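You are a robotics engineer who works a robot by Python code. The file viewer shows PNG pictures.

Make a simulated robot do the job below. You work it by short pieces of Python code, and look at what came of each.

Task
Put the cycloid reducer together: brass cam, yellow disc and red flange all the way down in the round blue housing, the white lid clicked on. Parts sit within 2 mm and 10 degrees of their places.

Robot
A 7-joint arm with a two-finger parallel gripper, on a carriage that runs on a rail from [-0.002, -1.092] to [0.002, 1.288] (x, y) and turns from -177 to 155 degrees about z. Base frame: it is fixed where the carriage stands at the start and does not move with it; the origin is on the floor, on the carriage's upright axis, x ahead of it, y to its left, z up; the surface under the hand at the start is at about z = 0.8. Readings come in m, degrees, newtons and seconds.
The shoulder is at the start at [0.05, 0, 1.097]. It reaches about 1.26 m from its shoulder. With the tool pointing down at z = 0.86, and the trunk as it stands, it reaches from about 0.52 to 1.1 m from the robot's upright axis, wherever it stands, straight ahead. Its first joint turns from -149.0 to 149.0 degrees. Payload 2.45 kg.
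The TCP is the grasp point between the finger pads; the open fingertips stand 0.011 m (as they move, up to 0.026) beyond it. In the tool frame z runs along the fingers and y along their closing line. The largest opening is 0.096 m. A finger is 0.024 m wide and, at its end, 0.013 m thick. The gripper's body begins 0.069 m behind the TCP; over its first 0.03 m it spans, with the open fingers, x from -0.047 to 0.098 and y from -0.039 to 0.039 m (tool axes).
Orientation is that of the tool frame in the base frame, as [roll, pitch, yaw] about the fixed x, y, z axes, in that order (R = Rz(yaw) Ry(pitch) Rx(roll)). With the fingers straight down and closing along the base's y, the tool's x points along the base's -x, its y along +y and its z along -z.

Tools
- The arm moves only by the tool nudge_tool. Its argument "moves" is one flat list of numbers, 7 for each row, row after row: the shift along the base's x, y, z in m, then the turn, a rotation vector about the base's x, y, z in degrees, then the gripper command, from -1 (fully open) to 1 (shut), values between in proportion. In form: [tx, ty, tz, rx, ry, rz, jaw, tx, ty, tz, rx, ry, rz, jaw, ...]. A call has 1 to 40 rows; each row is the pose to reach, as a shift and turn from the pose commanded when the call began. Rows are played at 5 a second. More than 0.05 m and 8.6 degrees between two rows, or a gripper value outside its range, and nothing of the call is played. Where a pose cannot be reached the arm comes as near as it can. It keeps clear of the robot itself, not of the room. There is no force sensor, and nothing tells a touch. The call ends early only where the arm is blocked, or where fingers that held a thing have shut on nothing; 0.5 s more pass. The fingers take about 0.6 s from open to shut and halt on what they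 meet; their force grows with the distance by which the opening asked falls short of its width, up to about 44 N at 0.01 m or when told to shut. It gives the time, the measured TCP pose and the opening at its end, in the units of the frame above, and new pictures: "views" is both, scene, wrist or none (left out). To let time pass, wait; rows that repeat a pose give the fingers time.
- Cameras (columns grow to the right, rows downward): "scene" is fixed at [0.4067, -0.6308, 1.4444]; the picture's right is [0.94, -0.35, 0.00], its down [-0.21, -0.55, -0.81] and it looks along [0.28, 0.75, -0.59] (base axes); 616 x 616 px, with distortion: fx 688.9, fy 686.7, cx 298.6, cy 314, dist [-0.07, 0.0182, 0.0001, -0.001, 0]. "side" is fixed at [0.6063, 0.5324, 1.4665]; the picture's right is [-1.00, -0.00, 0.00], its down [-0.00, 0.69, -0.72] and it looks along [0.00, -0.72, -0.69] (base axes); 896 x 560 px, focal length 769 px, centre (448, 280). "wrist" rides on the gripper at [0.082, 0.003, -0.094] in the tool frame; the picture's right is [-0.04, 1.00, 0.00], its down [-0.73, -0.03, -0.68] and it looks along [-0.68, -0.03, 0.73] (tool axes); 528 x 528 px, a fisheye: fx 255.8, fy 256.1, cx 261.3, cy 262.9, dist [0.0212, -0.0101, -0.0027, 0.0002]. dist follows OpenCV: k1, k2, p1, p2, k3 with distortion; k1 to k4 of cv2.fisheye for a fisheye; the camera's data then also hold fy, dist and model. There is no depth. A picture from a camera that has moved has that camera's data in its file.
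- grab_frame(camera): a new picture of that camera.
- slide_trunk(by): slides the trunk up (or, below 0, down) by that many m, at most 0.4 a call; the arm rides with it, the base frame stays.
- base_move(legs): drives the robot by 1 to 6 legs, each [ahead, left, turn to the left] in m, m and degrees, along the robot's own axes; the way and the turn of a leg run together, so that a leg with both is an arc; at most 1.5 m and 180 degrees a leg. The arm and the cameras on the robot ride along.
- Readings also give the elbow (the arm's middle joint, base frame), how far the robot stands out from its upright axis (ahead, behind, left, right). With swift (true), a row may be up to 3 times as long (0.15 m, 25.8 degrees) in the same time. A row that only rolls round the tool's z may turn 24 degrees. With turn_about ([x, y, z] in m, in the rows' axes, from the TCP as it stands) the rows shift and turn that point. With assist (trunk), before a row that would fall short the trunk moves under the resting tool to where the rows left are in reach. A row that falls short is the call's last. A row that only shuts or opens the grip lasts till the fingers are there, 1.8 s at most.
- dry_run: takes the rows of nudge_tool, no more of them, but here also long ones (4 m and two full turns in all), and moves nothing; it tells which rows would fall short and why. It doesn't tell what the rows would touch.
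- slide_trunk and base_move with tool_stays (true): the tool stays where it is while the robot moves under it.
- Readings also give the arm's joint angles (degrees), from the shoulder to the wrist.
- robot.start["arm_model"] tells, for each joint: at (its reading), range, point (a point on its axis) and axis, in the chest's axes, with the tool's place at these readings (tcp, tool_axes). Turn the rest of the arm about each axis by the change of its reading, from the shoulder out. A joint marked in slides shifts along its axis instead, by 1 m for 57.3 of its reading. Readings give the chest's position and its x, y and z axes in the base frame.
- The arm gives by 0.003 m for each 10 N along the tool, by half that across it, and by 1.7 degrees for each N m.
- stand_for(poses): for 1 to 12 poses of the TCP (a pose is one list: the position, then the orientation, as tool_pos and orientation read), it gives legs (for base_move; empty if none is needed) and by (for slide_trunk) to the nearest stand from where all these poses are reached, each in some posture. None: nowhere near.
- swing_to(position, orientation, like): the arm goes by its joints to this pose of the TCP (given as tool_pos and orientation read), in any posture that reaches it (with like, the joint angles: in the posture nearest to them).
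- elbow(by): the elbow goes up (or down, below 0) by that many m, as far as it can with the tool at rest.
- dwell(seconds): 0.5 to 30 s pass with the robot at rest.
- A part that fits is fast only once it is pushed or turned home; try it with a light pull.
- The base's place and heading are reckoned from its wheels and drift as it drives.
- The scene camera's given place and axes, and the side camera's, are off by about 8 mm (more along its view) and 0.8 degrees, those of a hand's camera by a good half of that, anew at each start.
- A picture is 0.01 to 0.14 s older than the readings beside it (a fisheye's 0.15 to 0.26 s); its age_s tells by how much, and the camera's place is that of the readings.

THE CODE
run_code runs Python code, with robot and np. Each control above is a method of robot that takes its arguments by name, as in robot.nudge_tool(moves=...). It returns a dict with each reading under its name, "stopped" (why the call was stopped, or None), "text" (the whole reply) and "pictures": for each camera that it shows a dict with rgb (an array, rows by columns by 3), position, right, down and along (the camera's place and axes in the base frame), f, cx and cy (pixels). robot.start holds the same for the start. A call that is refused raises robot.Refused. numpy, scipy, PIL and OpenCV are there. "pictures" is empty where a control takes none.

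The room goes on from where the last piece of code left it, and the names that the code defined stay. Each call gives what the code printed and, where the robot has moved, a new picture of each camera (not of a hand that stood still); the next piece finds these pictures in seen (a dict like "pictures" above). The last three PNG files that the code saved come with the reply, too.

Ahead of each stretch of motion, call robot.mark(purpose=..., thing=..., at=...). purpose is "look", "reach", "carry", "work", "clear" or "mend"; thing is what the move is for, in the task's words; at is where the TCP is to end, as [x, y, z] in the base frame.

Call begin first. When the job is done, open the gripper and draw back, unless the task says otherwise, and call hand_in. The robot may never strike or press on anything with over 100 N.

Request:
begin()

```text
The code runs in /workdir/runs/start0.
t: 0.0
tool_pos: [0.7612, -0.0089, 1.0512]
orientation: [-180.0, 0.0, 180.0]
grip_width: 0.0958
joint angles: [0.8, 103.5, 8.2, 7.3, 0.0, -103.5, -0.8]
elbow: [0.6638, -0.0093, 1.2436]
trunk travel left (down, up): [-0.602, 0.108]
robot x, y, heading: [0.0003, 0.0013, 0.1]
stands out: [0.808, 0.267, 1.498, 1.302]
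chest position: [-0.0005, 0.0001, 1.0957]
chest axes: [[1.0, 0.0, 0.0], [0.0, 1.0, 0.0], [0.0, 0.0, 1.0]]
at 0 s; pictures: scene, wrist, side
```

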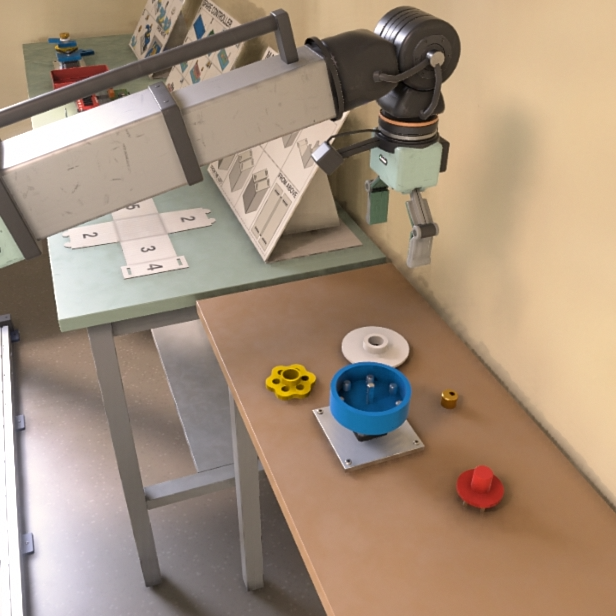

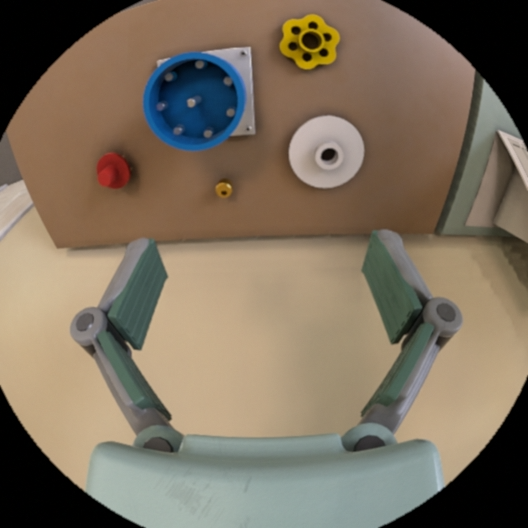

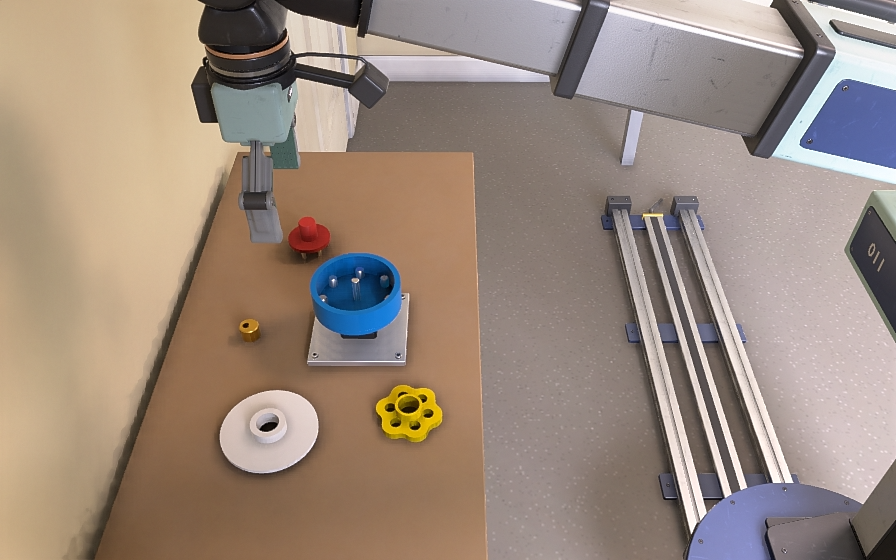

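```python
import cv2, json
from PIL import Image
print({k:(v if k not in('pictures',) else None) for k,v in robot.start.items()})
P0=robot.start['pictures']
for k,p in P0.items():
    print(k,{a:b for a,b in p.items() if a!='rgb'})
def crop(p,x0,y0,x1,y1,s,name):
    im=p['rgb'] if isinstance(p,dict) else p
    c=cv2.resize(np.ascontiguousarray(im[y0:y1,x0:x1]),None,fx=s,fy=s,interpolation=cv2.INTER_CUBIC)
    Image.fromarray(c).save(name)
crop(P0['side'],200,200,460,490,4,'a.png')
crop(P0['scene'],250,310,530,530,4,'b.png')
crop(P0['wrist'],80,0,380,220,4,'c.png')
```

```text
{'stopped': None, 'text': 't: 0.0\ntool_pos: [0.7612, -0.0089, 1.0512]\norientation: [-180.0, 0.0, 180.0]\ngrip_width: 0.0958\njoint angles: [0.8, 103.5, 8.2, 7.3, 0.0, -103.5, -0.8]\nelbow: [0.6638, -0.0093, 1.2436]\ntrunk travel left (down, up): [-0.602, 0.108]\nrobot x, y, heading: [0.0003, 0.0013, 0.1]\nstands out: [0.808, 0.267, 1.498, 1.302]\nchest position: [-0.0005, 0.0001, 1.0957]\nchest axes: [[1.0, 0.0, 0.0], [0.0, 1.0, 0.0], [0.0, 0.0, 1.0]]', 't': 0.0, 'tool_pos': [0.7612, -0.0089, 1.0512], 'orientation': [-180.0, 0.0, 180.0], 'grip_width': 0.0958, 'joint angles': [0.8, 103.5, 8.2, 7.3, 0.0, -103.5, -0.8], 'elbow': [0.6638, -0.0093, 1.2436], 'trunk travel left (down, up)': [-0.602, 0.108], 'robot x, y, heading': [0.0003, 0.0013, 0.1], 'stands out': [0.808, 0.267, 1.498, 1.302], 'chest position': [-0.0005, 0.0001, 1.0957], 'chest axes': [[1.0, 0.0, 0.0], [0.0, 1.0, 0.0], [0.0, 0.0, 1.0]], 'pictures': None, 'arm_model': {'at': [0.79, 103.53, 8.24, 7.3, 0.0, -103.52, -0.79], 'range': [[-147.0, 147.0], [38.0, 138.0], [0.0, 17.0], [0.0, 17.0], [-164.0, 164.0], [-115.0, 115.0], [-172.0, 172.0]], 'point': [[0.05, 0.0, -0.13], [0.05, 0.0, 0.0], [0.5204, -0.0065, 0.1132], [0.6637, -0.0084, 0.1477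], [0.6637, -0.0084, 0.1477], [0.7609, -0.0098, 0.171], [0.7609, -0.0098, 0.106]], 'axis': [[0.0, 0.0, -1.0], [-0.0137, -0.9999, 0.0], [0.9722, -0.0133, 0.2339], [0.9722, -0.0133, 0.2339], [0.9722, -0.0133, 0.2339], [-0.0137, -0.9999, 0.0], [0.0, 0.0, -1.0]], 'slides': [False, False, True, True, False, False, False], 'tcp': [0.7609, -0.0098, -0.0456], 'tool_axes': [[-1.0, 0.0, 0.0], [0.0, 1.0, 0.0], [0.0, 0.0, -1.0]]}}
scene {'position': array([ 0.4067, -0.6308,  1.4444]), 'right': array([ 0.9356, -0.3531,  0.    ]), 'down': array([-0.2093, -0.5546, -0.8054]), 'along': array([ 0.2844,  0.7535, -0.5928]), 'f': 688.9, 'cx': 298.6, 'cy': 314.0, 'fy': 686.7, 'dist': array([-0.07  ,  0.0182,  0.0001, -0.001 ,  0.    ]), 'model': 'radial', 'age_s': 0.084}
wrist {'position': array([ 0.6801, -0.0055,  1.1464]), 'right': array([0.0398, 0.9992, 0.0011]), 'down': array([ 0.734 , -0.03  ,  0.6784]), 'along': array([ 0.6779, -0.0262, -0.7346]), 'f': 255.8, 'cx': 261.3, 'cy': 262.9, 'fy': 256.1, 'dist': array([ 0.0212, -0.0101, -0.0027,  0.0002]), 'model': 'fisheye', 'age_s': 0.241}
side {'position': array([0.6063, 0.5324, 1.4665]), 'right': array([-1.    , -0.0024,  0.    ]), 'down': array([-0.0016,  0.6899, -0.7239]), 'along': array([ 0.0017, -0.7239, -0.6899]), 'f': 769.3, 'cx': 448.0, 'cy': 280.0, 'age_s': 0.043}
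at 0 s; pictures: a.png, b.png, c.png
```

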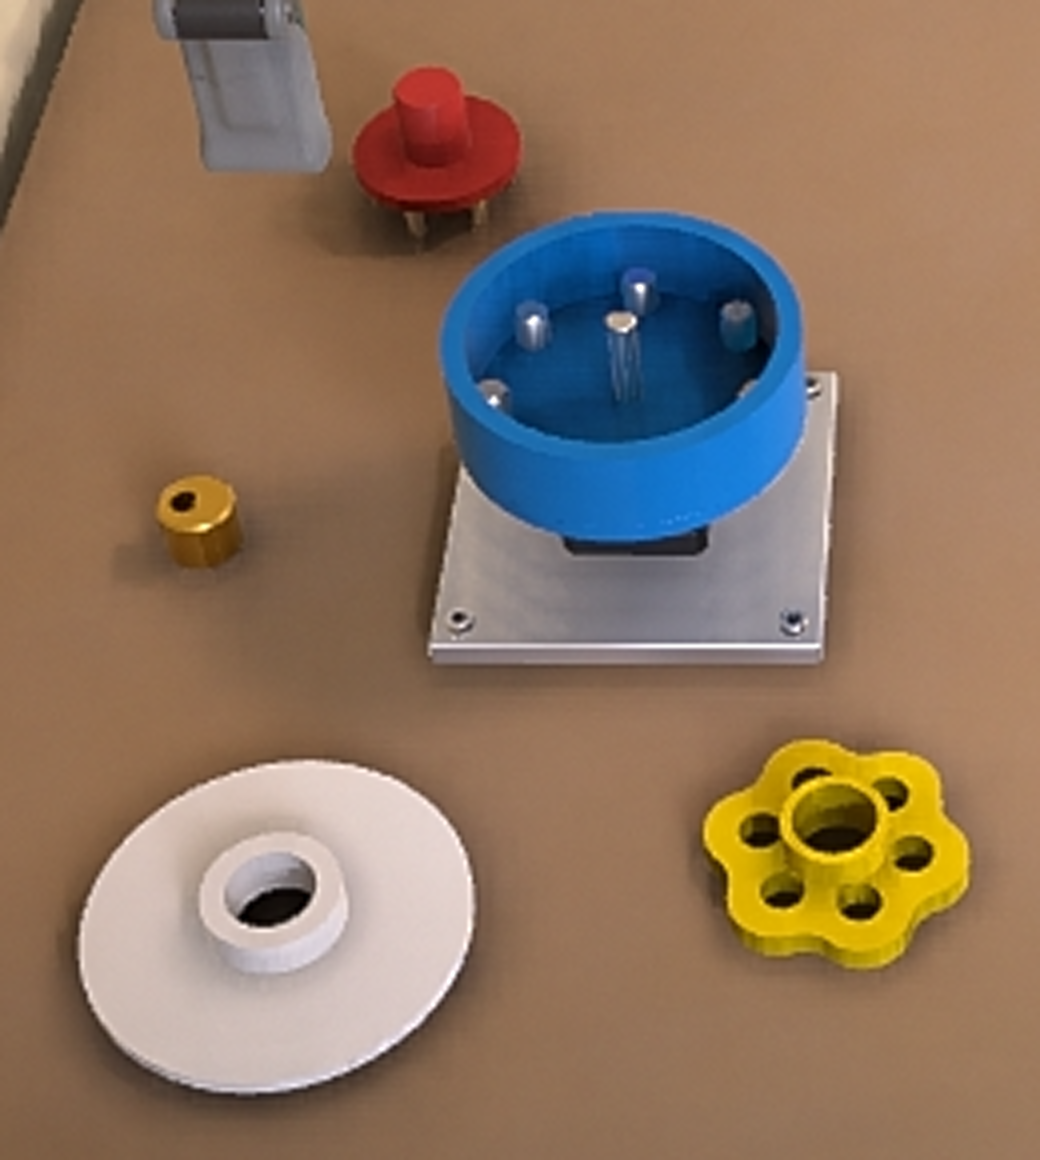

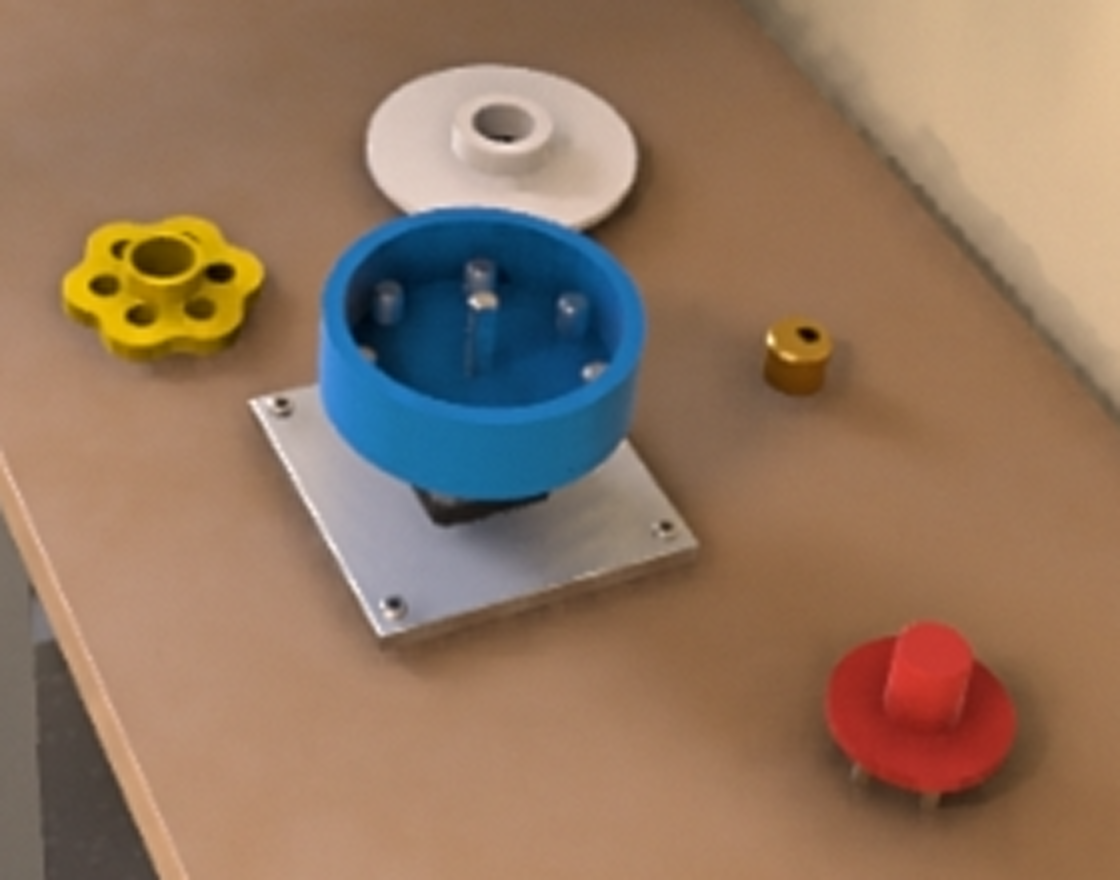

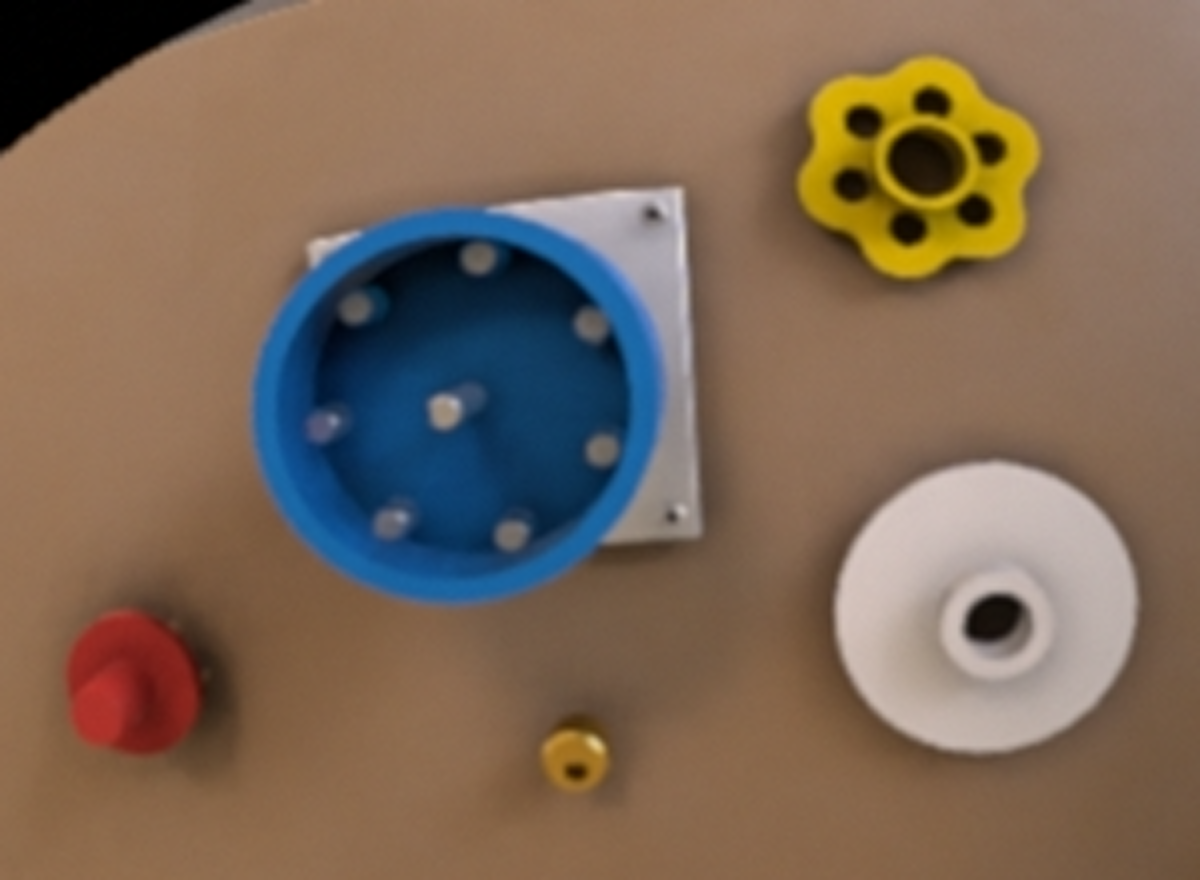

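```python
def avg(cam,n=8):
    ims=[];p=None
    for i in range(n):
        r=robot.grab_frame(camera=cam); p=r['pictures'][cam]; ims.append(p['rgb'].astype(np.float32))
    q=dict(p); q['f32']=np.mean(ims,0); q['rgb']=np.clip(q['f32']+.5,0,255).astype(np.uint8); q['sd']=np.std(ims,0).mean()
    return q
A0={c:avg(c) for c in ('scene','side','wrist')}
for c in A0: print(c,A0[c]['sd'],A0[c]['position'])
r=robot.grab_frame(camera='side'); print(r['text'])
crop(A0['side'],300,240,412,345,10,'a.png')
crop(A0['scene'],320,350,420,445,10,'b.png')
crop(A0['wrist'],135,40,260,160,9,'c.png')
```

```text
scene 0.72021556 [ 0.4067 -0.6308  1.4444]
side 0.70834947 [0.6063 0.5324 1.4665]
wrist 4.997943 [ 0.6801 -0.0055  1.1464]
taken
at 0 s; pictures: a.png, b.png, c.png
```

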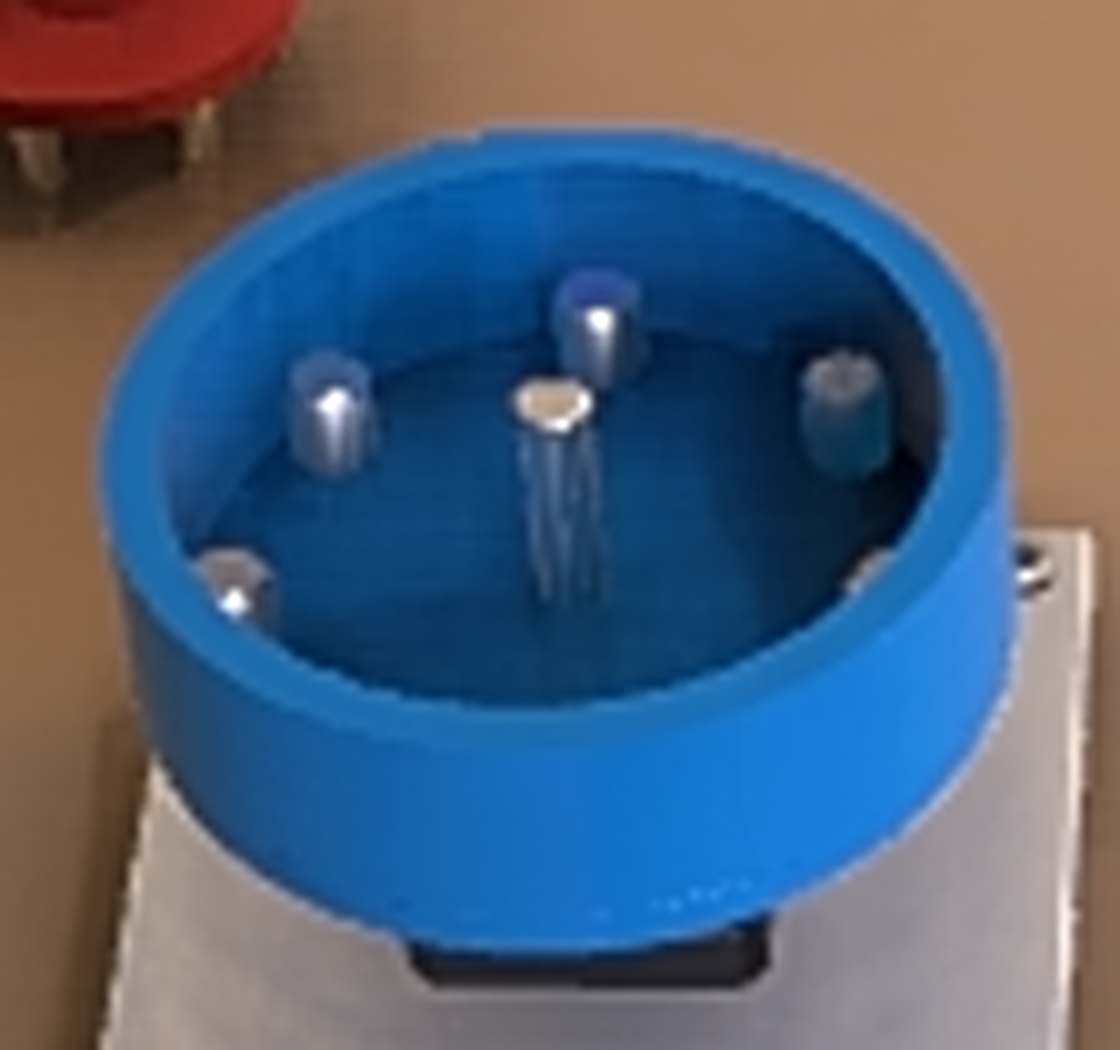

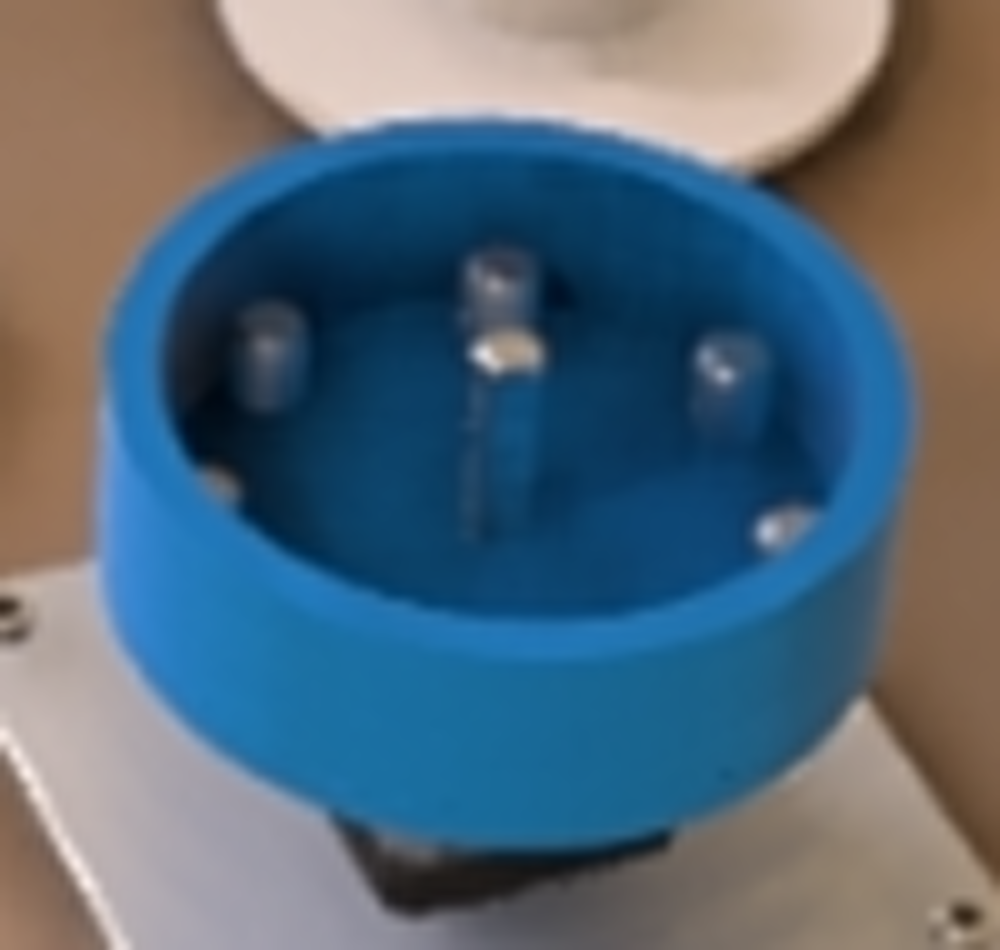

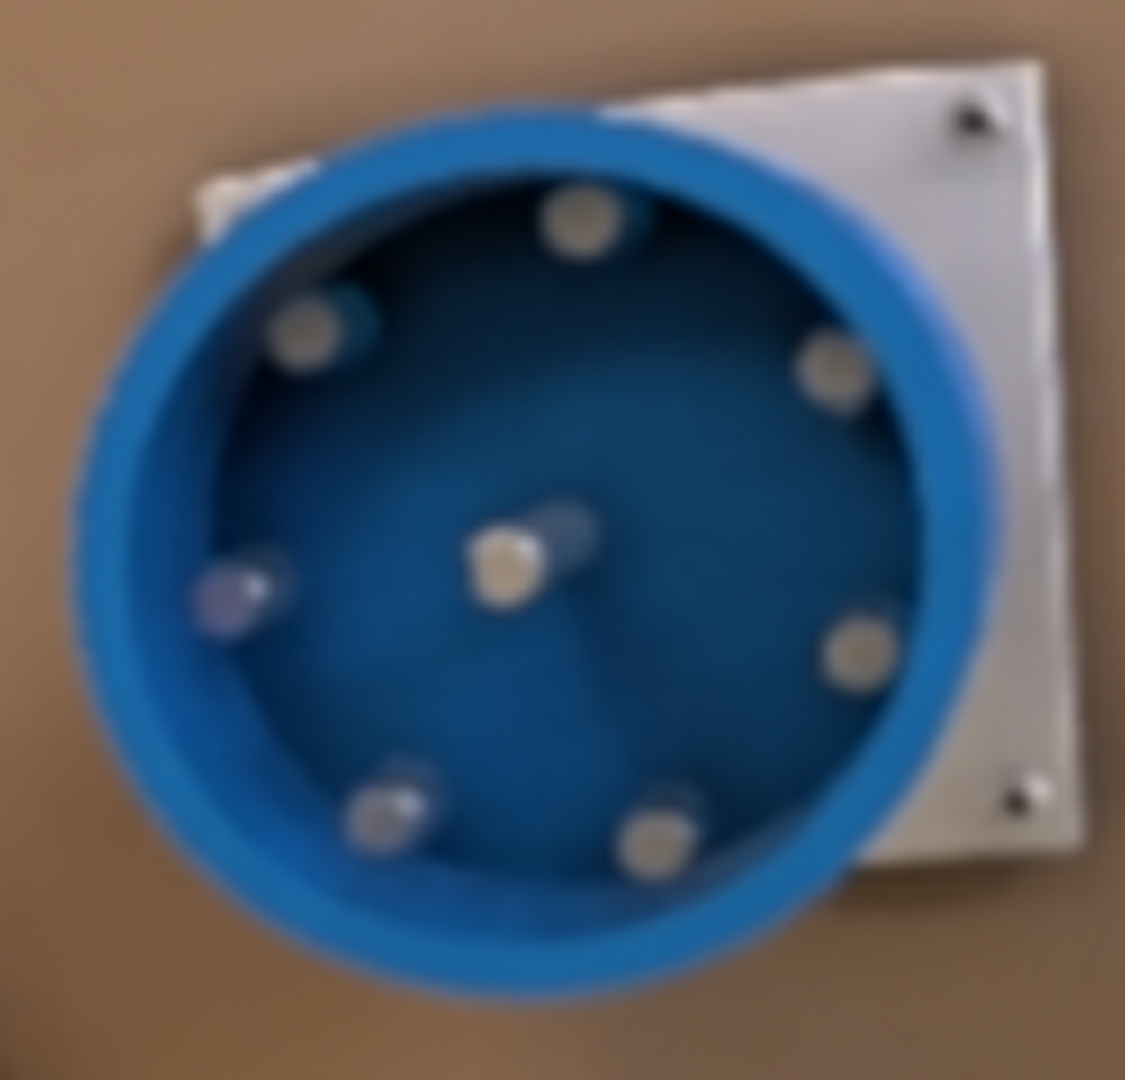

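```python
def tile(items,name,S=420):
    out=[]
    for p,cx,cy,h in items:
        im=p['rgb'] if isinstance(p,dict) else p
        s=S/(2*h)
        M=np.array([[s,0,-(cx-h)*s],[0,s,-(cy-h)*s]])
        out.append(cv2.warpAffine(im,M,(S,S),flags=cv2.INTER_CUBIC))
    n=3
    while len(out)%n and len(out)>n: out.append(np.zeros_like(out[0]))
    rows=[np.hstack(out[i:i+n]) for i in range(0,len(out),n)]
    Image.fromarray(np.vstack(rows)).save(name)
tile([(A0['side'],249,329,16),(A0['scene'],449,398,16),(A0['wrist'],223,189,16),
      (A0['side'],355,285,16),(A0['scene'],370,390,16),(A0['wrist'],191,102,16)],'a.png')
tile([(A0['side'],309,240,30),(A0['scene'],480,490,30),(A0['wrist'],114,170,30),
      (A0['side'],408,412,40),(A0['scene'],291,381,32),(A0['wrist'],310,42,40)],'b.png')
```

```text
at 0 s; pictures: a.png, b.png
```

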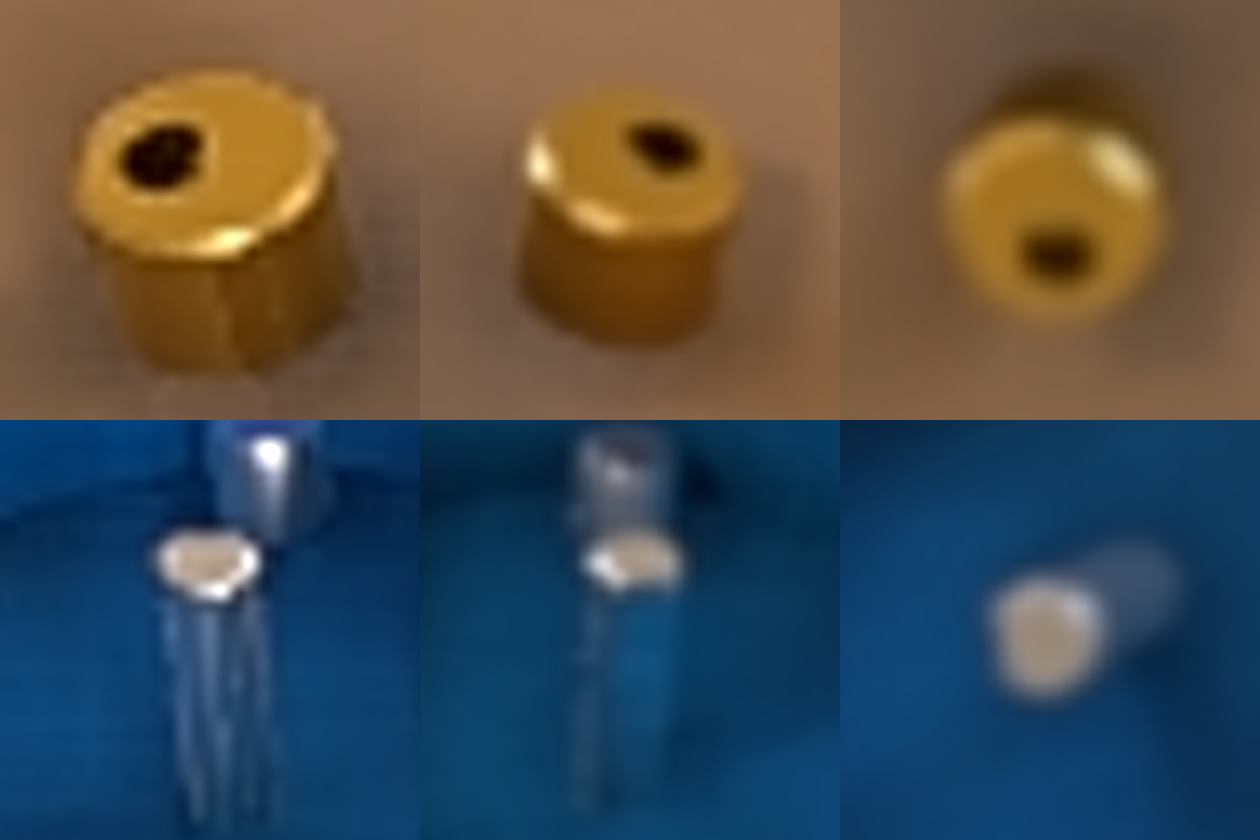

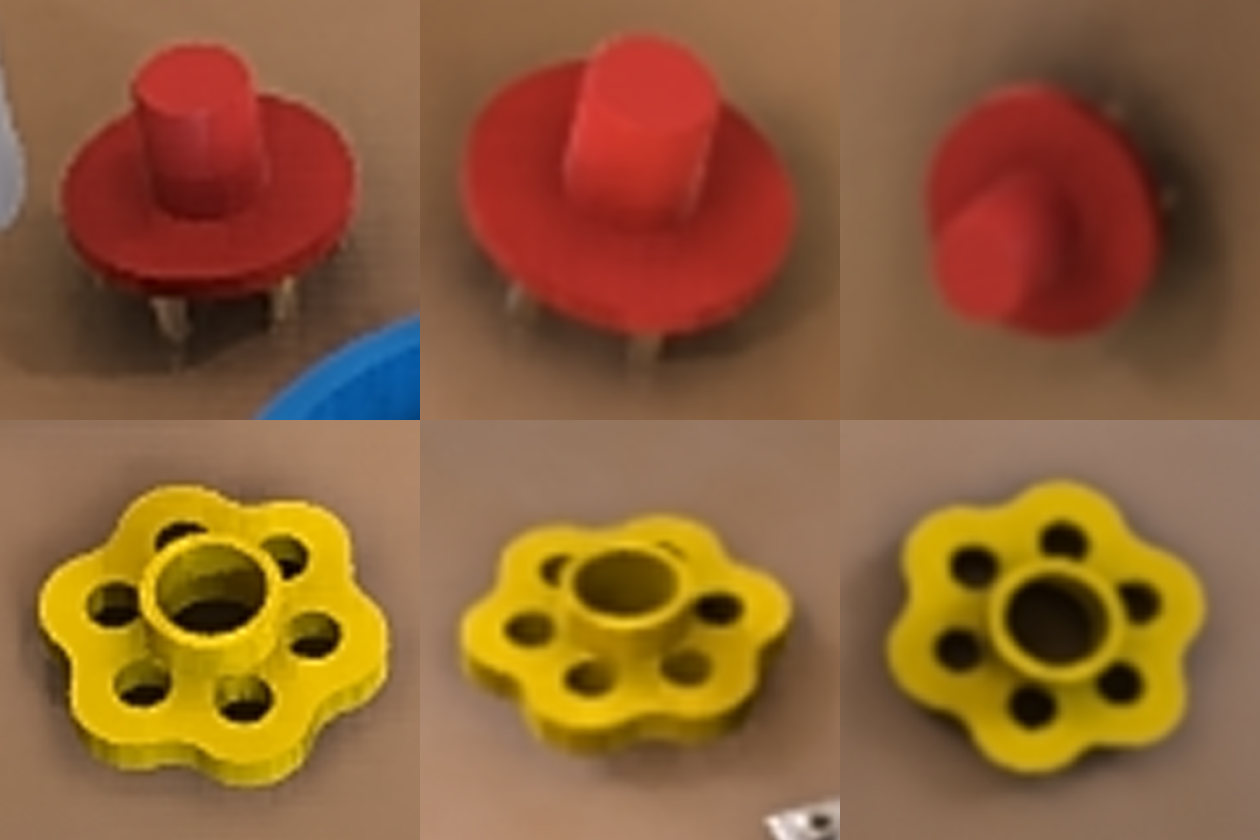

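```python
from scipy.spatial.transform import Rotation as Rot
from scipy.optimize import least_squares
from scipy.ndimage import map_coordinates, gaussian_filter
def camR(p):
    R=np.array([p['right'],p['down'],p['along']],float).T
    u,s,vt=np.linalg.svd(R); return u@vt
def projc(p,Xc):
    Xc=np.atleast_2d(Xc); fx=p['f']; fy=p.get('fy',fx); m=p.get('model')
    if m=='fisheye':
        r=np.hypot(Xc[:,0],Xc[:,1]); th=np.arctan2(r,Xc[:,2]); k=p['dist']
        td=th*(1+k[0]*th**2+k[1]*th**4+k[2]*th**6+k[3]*th**8); s=td/np.maximum(r,1e-12)
        x=Xc[:,0]*s;y=Xc[:,1]*s
    else:
        x=Xc[:,0]/Xc[:,2];y=Xc[:,1]/Xc[:,2]
        if m=='radial':
            k1,k2,p1,p2,k3=p['dist']; r2=x*x+y*y; g=1+k1*r2+k2*r2**2+k3*r2**3
            x,y=x*g+2*p1*x*y+p2*(r2+2*x*x), y*g+p1*(r2+2*y*y)+2*p2*x*y
    return np.c_[fx*x+p['cx'],fy*y+p['cy']]
def rayc(p,uv):
    uv=np.atleast_2d(np.array(uv,float)); fx=p['f']; fy=p.get('fy',fx); m=p.get('model')
    x=(uv[:,0]-p['cx'])/fx;y=(uv[:,1]-p['cy'])/fy
    if m=='fisheye':
        td=np.hypot(x,y); th=td.copy(); k=p['dist']
        for i in range(20): th=td/(1+k[0]*th**2+k[1]*th**4+k[2]*th**6+k[3]*th**8)
        s=np.sin(th)/np.maximum(td,1e-12); return np.c_[x*s,y*s,np.cos(th)]
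    if m=='radial':
        q=cv2.undistortPoints(np.c_[x,y].reshape(-1,1,2),np.eye(3),np.array(p['dist'],float)).reshape(-1,2); x,y=q.T
    d=np.c_[x,y,np.ones_like(x)]; return d/np.linalg.norm(d,axis=1,keepdims=True)
def pose(p): return (p['R'],p['C']) if 'R' in p else (camR(p),np.array(p['position'],float))
def proj(p,X):
    R,C=pose(p); return projc(p,(np.atleast_2d(X)-C)@R)
def onz(p,uv,z):
    R,C=pose(p); d=rayc(p,uv)@R.T; return C+d*((z-C[2])/d[:,2])[:,None]
def tri(obs):
    A=np.zeros((3,3));b=np.zeros(3)
    for p,uv in obs:
        R,C=pose(p); d=(rayc(p,uv)@R.T)[0]; M=np.eye(3)-np.outer(d,d); A+=M;b+=M@C
    X=np.linalg.solve(A,b); return X,[np.round(proj(p,X)[0]-uv,1) for p,uv in obs]
np.set_printoptions(precision=4,suppress=True,linewidth=160)
sd,sc,w0=A0['side'],A0['scene'],A0['wrist']
def c4(x0,y0,x,y,s=4): return (x0+(x+.5)/s-.5,y0+(y+.5)/s-.5)
pts={
'shaft':[(sd,(354.9,279.8)),(sc,(370.3,384.6)),(w0,(190.8,102.5))],
'camhole':[(sd,(245.3,324.9)),(sc,(451.5,393.1)),(w0,(223.5,192.3))],
'camtop':[(sd,(248.6,325.5)),(sc,(449.3,394.3)),(w0,(223.3,189.6))],
'flangetop':[(sd,(306.5,221.2)),(sc,(483.2,471.8)),(w0,(104.2,178))],
'dischub':[(sd,(408,404.2)),(sc,(290.3,374)),(w0,(311.2,39.9))],
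'lidhub':[(sd,c4(200,200,270,888)),(sc,c4(250,310,505,122)),(w0,c4(80,0,998,625))],
'bolt_-x+y':[(sd,c4(200,200,793,618)),(sc,c4(250,310,280,402)),(w0,c4(80,0,652,213))],
'bolt_+x+y':[(sd,c4(200,200,458,617)),(w0,c4(80,0,673,514))],
'bolt_-x-y':[(sd,c4(200,200,812,383)),(sc,c4(250,310,393,603))],
}
for k,o in pts.items(): print(k,*tri(o))
```

```text
shaft [ 0.7082 -0.0787  0.8809] [array([1.9, 2.2]), array([-0. , -1.2]), array([-2.3,  2. ])]
camhole [ 0.8406 -0.0689  0.8174] [array([-0.1,  2.7]), array([ 2. , -2.8]), array([-2.5, -2.2])]
camtop [ 0.8371 -0.069   0.8163] [array([-0.1,  2.7]), array([ 1.8, -2.7]), array([-2.5, -2. ])]
flangetop [ 0.7855 -0.2252  0.8473] [array([ 1.6, -0.1]), array([ 3.2, -1.2]), array([ 0.9, -1.4])]
dischub [0.6461 0.0457 0.8199] [array([2.8, 3.2]), array([-2.5, -3.8]), array([-6.2,  3.7])]
lidhub [0.7907 0.0712 0.8217] [array([-0.1,  4.8]), array([-1.2, -4.4]), array([-6.5, -0.6])]
bolt_-x+y [ 0.6606 -0.0304  0.8119] [array([2.7, 2.4]), array([-1.5, -2.1]), array([-3.6,  3.5])]
bolt_+x+y [ 0.7537 -0.0246  0.8226] [array([1.3, 0.2]), array([0.1, 1.1])]
bolt_-x-y [ 0.6616 -0.1269  0.8119] [array([0.9, 0.3]), array([ 0.9, -0.3])]
at 0 s; pictures: none, as the robot has not moved
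```

```python
def c10(x0,y0,x,y,s=10): return (x0+(x+.5)/s-.5,y0+(y+.5)/s-.5)
pts.update({
'pinA':[(sd,c10(300,240,597,292)),(w0,c10(135,40,226,600,9))],
'pinB':[(sd,c10(300,240,328,378)),(w0,c10(135,40,380,820,9))],
'pinC':[(sd,c10(300,240,230,574)),(sc,c10(320,350,790,530)),(w0,c10(135,40,654,846,9))],
'pinD':[(sc,c10(320,350,730,353)),(w0,c10(135,40,860,655,9))],
'pinE':[(sc,c10(320,350,500,268)),(w0,c10(135,40,835,370,9))],
'pinF':[(sc,c10(320,350,272,325)),(w0,c10(135,40,580,222,9))],
'pinG':[(sd,c10(300,240,843,376)),(w0,c10(135,40,303,335,9))],
'cor_-x+y':[(sd,c4(200,200,823,646)),(sc,c4(250,310,249,400)),(w0,c4(80,0,683,187))],
'cor_+x+y':[(sd,c4(200,200,430,645)),(w0,c4(80,0,702,537))],
'cor_-x-y':[(sd,c4(200,200,837,373)),(sc,c4(250,310,382,636)),(w0,c4(80,0,305,241))],
})
def t2(cx,cy,h,x,y,S=420): s=S/(2*h); return (cx-h+(x%S)/s, cy-h+(y%S)/s)
pts.update({
'h1':[(sd,t2(408,412,40,114,604)),(sc,t2(291,381,32,718,607)),(w0,t2(310,42,40,1033,706))],
'h3':[(sd,t2(408,412,40,244,698)),(w0,t2(310,42,40,1137,603))],
'h2':[(sd,t2(408,412,40,141,683)),(w0,t2(310,42,40,1121,683))],
'h4':[(sd,t2(408,412,40,314,635)),(sc,t2(291,381,32,529,629)),(w0,t2(310,42,40,1064,542))],
'h5':[(sc,t2(291,381,32,589,678)),(w0,t2(310,42,40,973,567))],
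'h6':[(sc,t2(291,381,32,685,667)),(w0,t2(310,42,40,958,649))],
})
for v,n in ((sd,'side'),(sc,'scene'),(w0,'wrist')): v['cam']=n
def corr(p,c):
    R=camR(p); q=dict(p); q['R']=R@Rot.from_rotvec(c[:3]).as_matrix(); q['C']=np.array(p['position'])+R@c[3:]; return q
SIG={'side':np.r_[[np.radians(.6)]*3,.006,.006,.012],'scene':np.r_[[np.radians(.6)]*3,.006,.006,.012],'wrist':np.r_[[np.radians(.35)]*3,.003,.003,.005]}
names=list(pts); X0=np.array([tri(pts[k])[0] for k in names])
def res(x):
    cs=dict(zip(('side','scene','wrist'),x[:18].reshape(3,6))); X=x[18:].reshape(-1,3)
    V={id(v):corr(v,cs[v['cam']]) for v in (sd,sc,w0)}
    r=[cs[k]/SIG[k] for k in cs]
    for k,Xi in zip(names,X):
        for p,uv in pts[k]: r.append((proj(V[id(p)],Xi)[0]-uv)/.4)
    return np.concatenate(r)
s=least_squares(res,np.r_[np.zeros(18),X0.ravel()],x_scale=.001,loss='soft_l1')
CS=dict(zip(('side','scene','wrist'),s.x[:18].reshape(3,6)))
for k in CS: print(k,np.degrees(CS[k][:3]),CS[k][3:]*1000)
XP=dict(zip(names,s.x[18:].reshape(-1,3)))
for k in names: print(k,XP[k],[np.round(proj(corr(p,CS[p['cam']]),XP[k])[0]-uv,1) for p,uv in pts[k]])
```

```text
side [ 0.0212 -0.0358 -0.1839] [-0.4465 -1.926  -4.8484]
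scene [ 0.3316  0.1438 -0.8223] [ -5.5371 -11.3207  -0.9235]
wrist [0.1217 0.1611 0.0344] [-0.9622 -0.6666 10.084 ]
shaft [ 0.7099 -0.0706  0.8947] [array([ 0. , -0.1]), array([0.8, 0. ]), array([ 0.2, -0.3])]
camhole [ 0.8384 -0.0611  0.8324] [array([ 0. , -0.2]), array([0.1, 0.1]), array([ 0.5, -0.1])]
camtop [ 0.8349 -0.0612  0.8314] [array([-0. , -0.2]), array([0. , 0.2]), array([ 0.4, -0. ])]
flangetop [ 0.7862 -0.2126  0.8596] [array([0.3, 0.3]), array([ 0.1, -0.1]), array([-0.2,  0.2])]
dischub [0.649  0.0489 0.8316] [array([0.2, 0. ]), array([ 0.1, -0.1]), array([-0.1,  0.2])]
lidhub [0.7896 0.0741 0.8352] [array([-0.1, -0. ]), array([-0.5,  0.1]), array([-0.1,  0.1])]
bolt_-x+y [ 0.6635 -0.0248  0.8251] [array([ 0.2, -0.1]), array([0.3, 0.1]), array([ 0.2, -0. ])]
bolt_+x+y [ 0.7561 -0.0243  0.8252] [array([0.3, 0. ]), array([0. , 0.3])]
bolt_-x-y [ 0.663  -0.1169  0.8252] [array([-0.1, -0. ]), array([-0.1,  0. ])]
pinA [ 0.7102 -0.109   0.8754] [array([-0.2,  0. ]), array([-0. , -0.1])]
pinB [ 0.7396 -0.0953  0.8747] [array([-0.3, -0. ]), array([-0. , -0.3])]
pinC [ 0.7497 -0.075   0.8576] [array([0. , 3.7]), array([ 0.5, -0.9]), array([-7.2, -0.4])]
pinD [ 0.7294 -0.0396  0.8622] [array([-19.8,   0.1]), array([-0.1,  0.6])]
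pinE [ 0.6943 -0.0371  0.885 ] [array([-21.7,   0. ]), array([-0.1,  0.4])]
pinF [ 0.6755 -0.0586  0.8991] [array([-5.4, -0. ]), array([-0.1,  0.4])]
pinG [ 0.6812 -0.0954  0.8752] [array([-0.1,  0. ]), array([-0. , -0.1])]
cor_-x+y [ 0.6555 -0.0169  0.8219] [array([-0.2,  0.3]), array([ 0. , -0.2]), array([-0.5, -0.3])]
cor_+x+y [ 0.7635 -0.016   0.8231] [array([-0.3, -0. ]), array([-0. , -0.3])]
cor_-x-y [ 0.6559 -0.1253  0.8219] [array([-0. , -0.4]), array([-0.2,  0.1]), array([0.4, 0.1])]
h1 [0.6686 0.0456 0.8222] [array([0.1, 0. ]), array([ 0.1, -0.1]), array([-0. ,  0.1])]
h3 [0.6422 0.0681 0.8224] [array([-0.1,  0. ]), array([-0. , -0.1])]
h2 [0.6621 0.0647 0.8225] [array([ 0.2, -0. ]), array([0. , 0.3])]
h4 [0.6288 0.0526 0.8219] [array([0., 0.]), array([ 0., -0.]), array([-0., -0.])]
h5 [0.6359 0.0334 0.8221] [array([0.3, 0.1]), array([ 0.1, -0.2])]
h6 [0.6556 0.0299 0.8223] [array([0.2, 0. ]), array([ 0.1, -0.2])]
at 0 s; pictures: none, as the robot has not moved
```

```python
pts.update({
'pinB':[(sd,c10(300,240,328,378)),(w0,c10(135,40,380,820,9))],
'pinC':[(sd,c10(300,240,230,574)),(sc,c10(320,350,730,353)),(w0,c10(135,40,654,846,9))],
'pinD':[(sc,c10(320,350,500,268)),(w0,c10(135,40,860,655,9))],
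'pinE':[(sc,c10(320,350,272,325)),(w0,c10(135,40,835,370,9))]})
pts.pop('pinF')
names=list(pts); X0=np.array([tri(pts[k])[0] for k in names])
groups=[[names.index(k) for k in names if k.startswith(g)] for g in ('pin','bolt','cor','h')]
def res2(x):
    X=x[18:].reshape(-1,3)
    return np.concatenate([res(x)]+[(X[g,2]-X[g,2].mean())/.0001 for g in groups])
s=least_squares(res2,np.r_[np.zeros(18),X0.ravel()],x_scale=.001,loss='soft_l1')
CS=dict(zip(('side','scene','wrist'),s.x[:18].reshape(3,6)))
for k in CS: print(k,np.degrees(CS[k][:3]),CS[k][3:]*1000)
XP=dict(zip(names,s.x[18:].reshape(-1,3)))
for k in names: print(k,XP[k],[np.round(proj(corr(p,CS[p['cam']]),XP[k])[0]-uv,1) for p,uv in pts[k]])
crop(sd,180,40,400,260,5,'a.png'); crop(sc,300,100,480,280,6,'b.png'); crop(w0,50,200,480,480,3,'c.png')
```

```text
side [ 0.1285  0.1406 -0.2323] [-0.4479 -3.5642 -3.7951]
scene [ 0.2562 -0.1936 -0.238 ] [ -1.0961 -14.7037  -3.6702]
wrist [ 0.0551 -0.1569 -0.0579] [-0.3432 -1.5601  6.0554]
shaft [ 0.7069 -0.0714  0.898 ] [array([0.1, 0.1]), array([-0.1, -0.1]), array([-0.1,  0.1])]
camhole [ 0.8351 -0.0628  0.8351] [array([-0. , -0.1]), array([ 0.1, -0. ]), array([ 0.1, -0.2])]
camtop [ 0.8316 -0.0629  0.834 ] [array([-0.1, -0.1]), array([0., 0.]), array([ 0. , -0.1])]
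flangetop [ 0.7829 -0.2143  0.8623] [array([0.3, 0.3]), array([ 0. , -0.1]), array([-0.2,  0.3])]
dischub [0.6464 0.0479 0.8358] [array([ 0.1, -0. ]), array([-0.1, -0. ]), array([-0. ,  0.2])]
lidhub [0.7864 0.0726 0.8385] [array([-0.1,  0. ]), array([-0.8, -0. ]), array([-0.2,  0.1])]
bolt_-x+y [ 0.6607 -0.0257  0.829 ] [array([ 0.2, -0. ]), array([0.1, 0.1]), array([0.1, 0.1])]
bolt_+x+y [ 0.7527 -0.0253  0.829 ] [array([0.3, 0. ]), array([0. , 0.4])]
bolt_-x-y [ 0.6601 -0.1179  0.829 ] [array([-0.2, -0.1]), array([-0.2,  0. ])]
pinA [ 0.7069 -0.1092  0.8794] [array([0. , 0.1]), array([-0.,  0.])]
pinB [ 0.736  -0.0953  0.8794] [array([-0.1, -0.3]), array([ 0.1, -0.1])]
pinC [ 0.7431 -0.0636  0.8794] [array([-0., -0.]), array([0.3, 0.1]), array([ 0.1, -0.3])]
pinD [ 0.7231 -0.0385  0.8794] [array([ 0.3, -0.2]), array([-0. , -0.2])]
pinE [ 0.6909 -0.0385  0.8794] [array([-0.1,  0.1]), array([0. , 0.1])]
pinG [ 0.6781 -0.0955  0.8794] [array([0. , 0.1]), array([-0.,  0.])]
cor_-x+y [ 0.6527 -0.0178  0.8259] [array([-0.3,  0.3]), array([-0.1, -0.2]), array([-0.6, -0.2])]
cor_+x+y [ 0.7604 -0.0174  0.826 ] [array([-0.3,  0.3]), array([-0.3, -0.3])]
cor_-x-y [ 0.6529 -0.126   0.8259] [array([ 0. , -0.5]), array([-0.4, -0. ]), array([0.2, 0.4])]
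h1 [0.6658 0.0444 0.8263] [array([ 0.1, -0. ]), array([-0.1, -0. ]), array([-0. ,  0.1])]
h3 [0.6395 0.0668 0.8263] [array([-0.1,  0. ]), array([-0. , -0.1])]
h2 [0.6594 0.0634 0.8263] [array([ 0.2, -0. ]), array([0. , 0.3])]
h4 [0.6263 0.0516 0.8263] [array([-0.1, -0.1]), array([-0.,  0.]), array([ 0.1, -0.1])]
h5 [0.6333 0.0325 0.8263] [array([0.3, 0.2]), array([ 0.1, -0.2])]
h6 [0.6529 0.0289 0.8263] [array([0.1, 0.1]), array([ 0.1, -0.1])]
at 0 s; pictures: a.png, b.png, c.png
```

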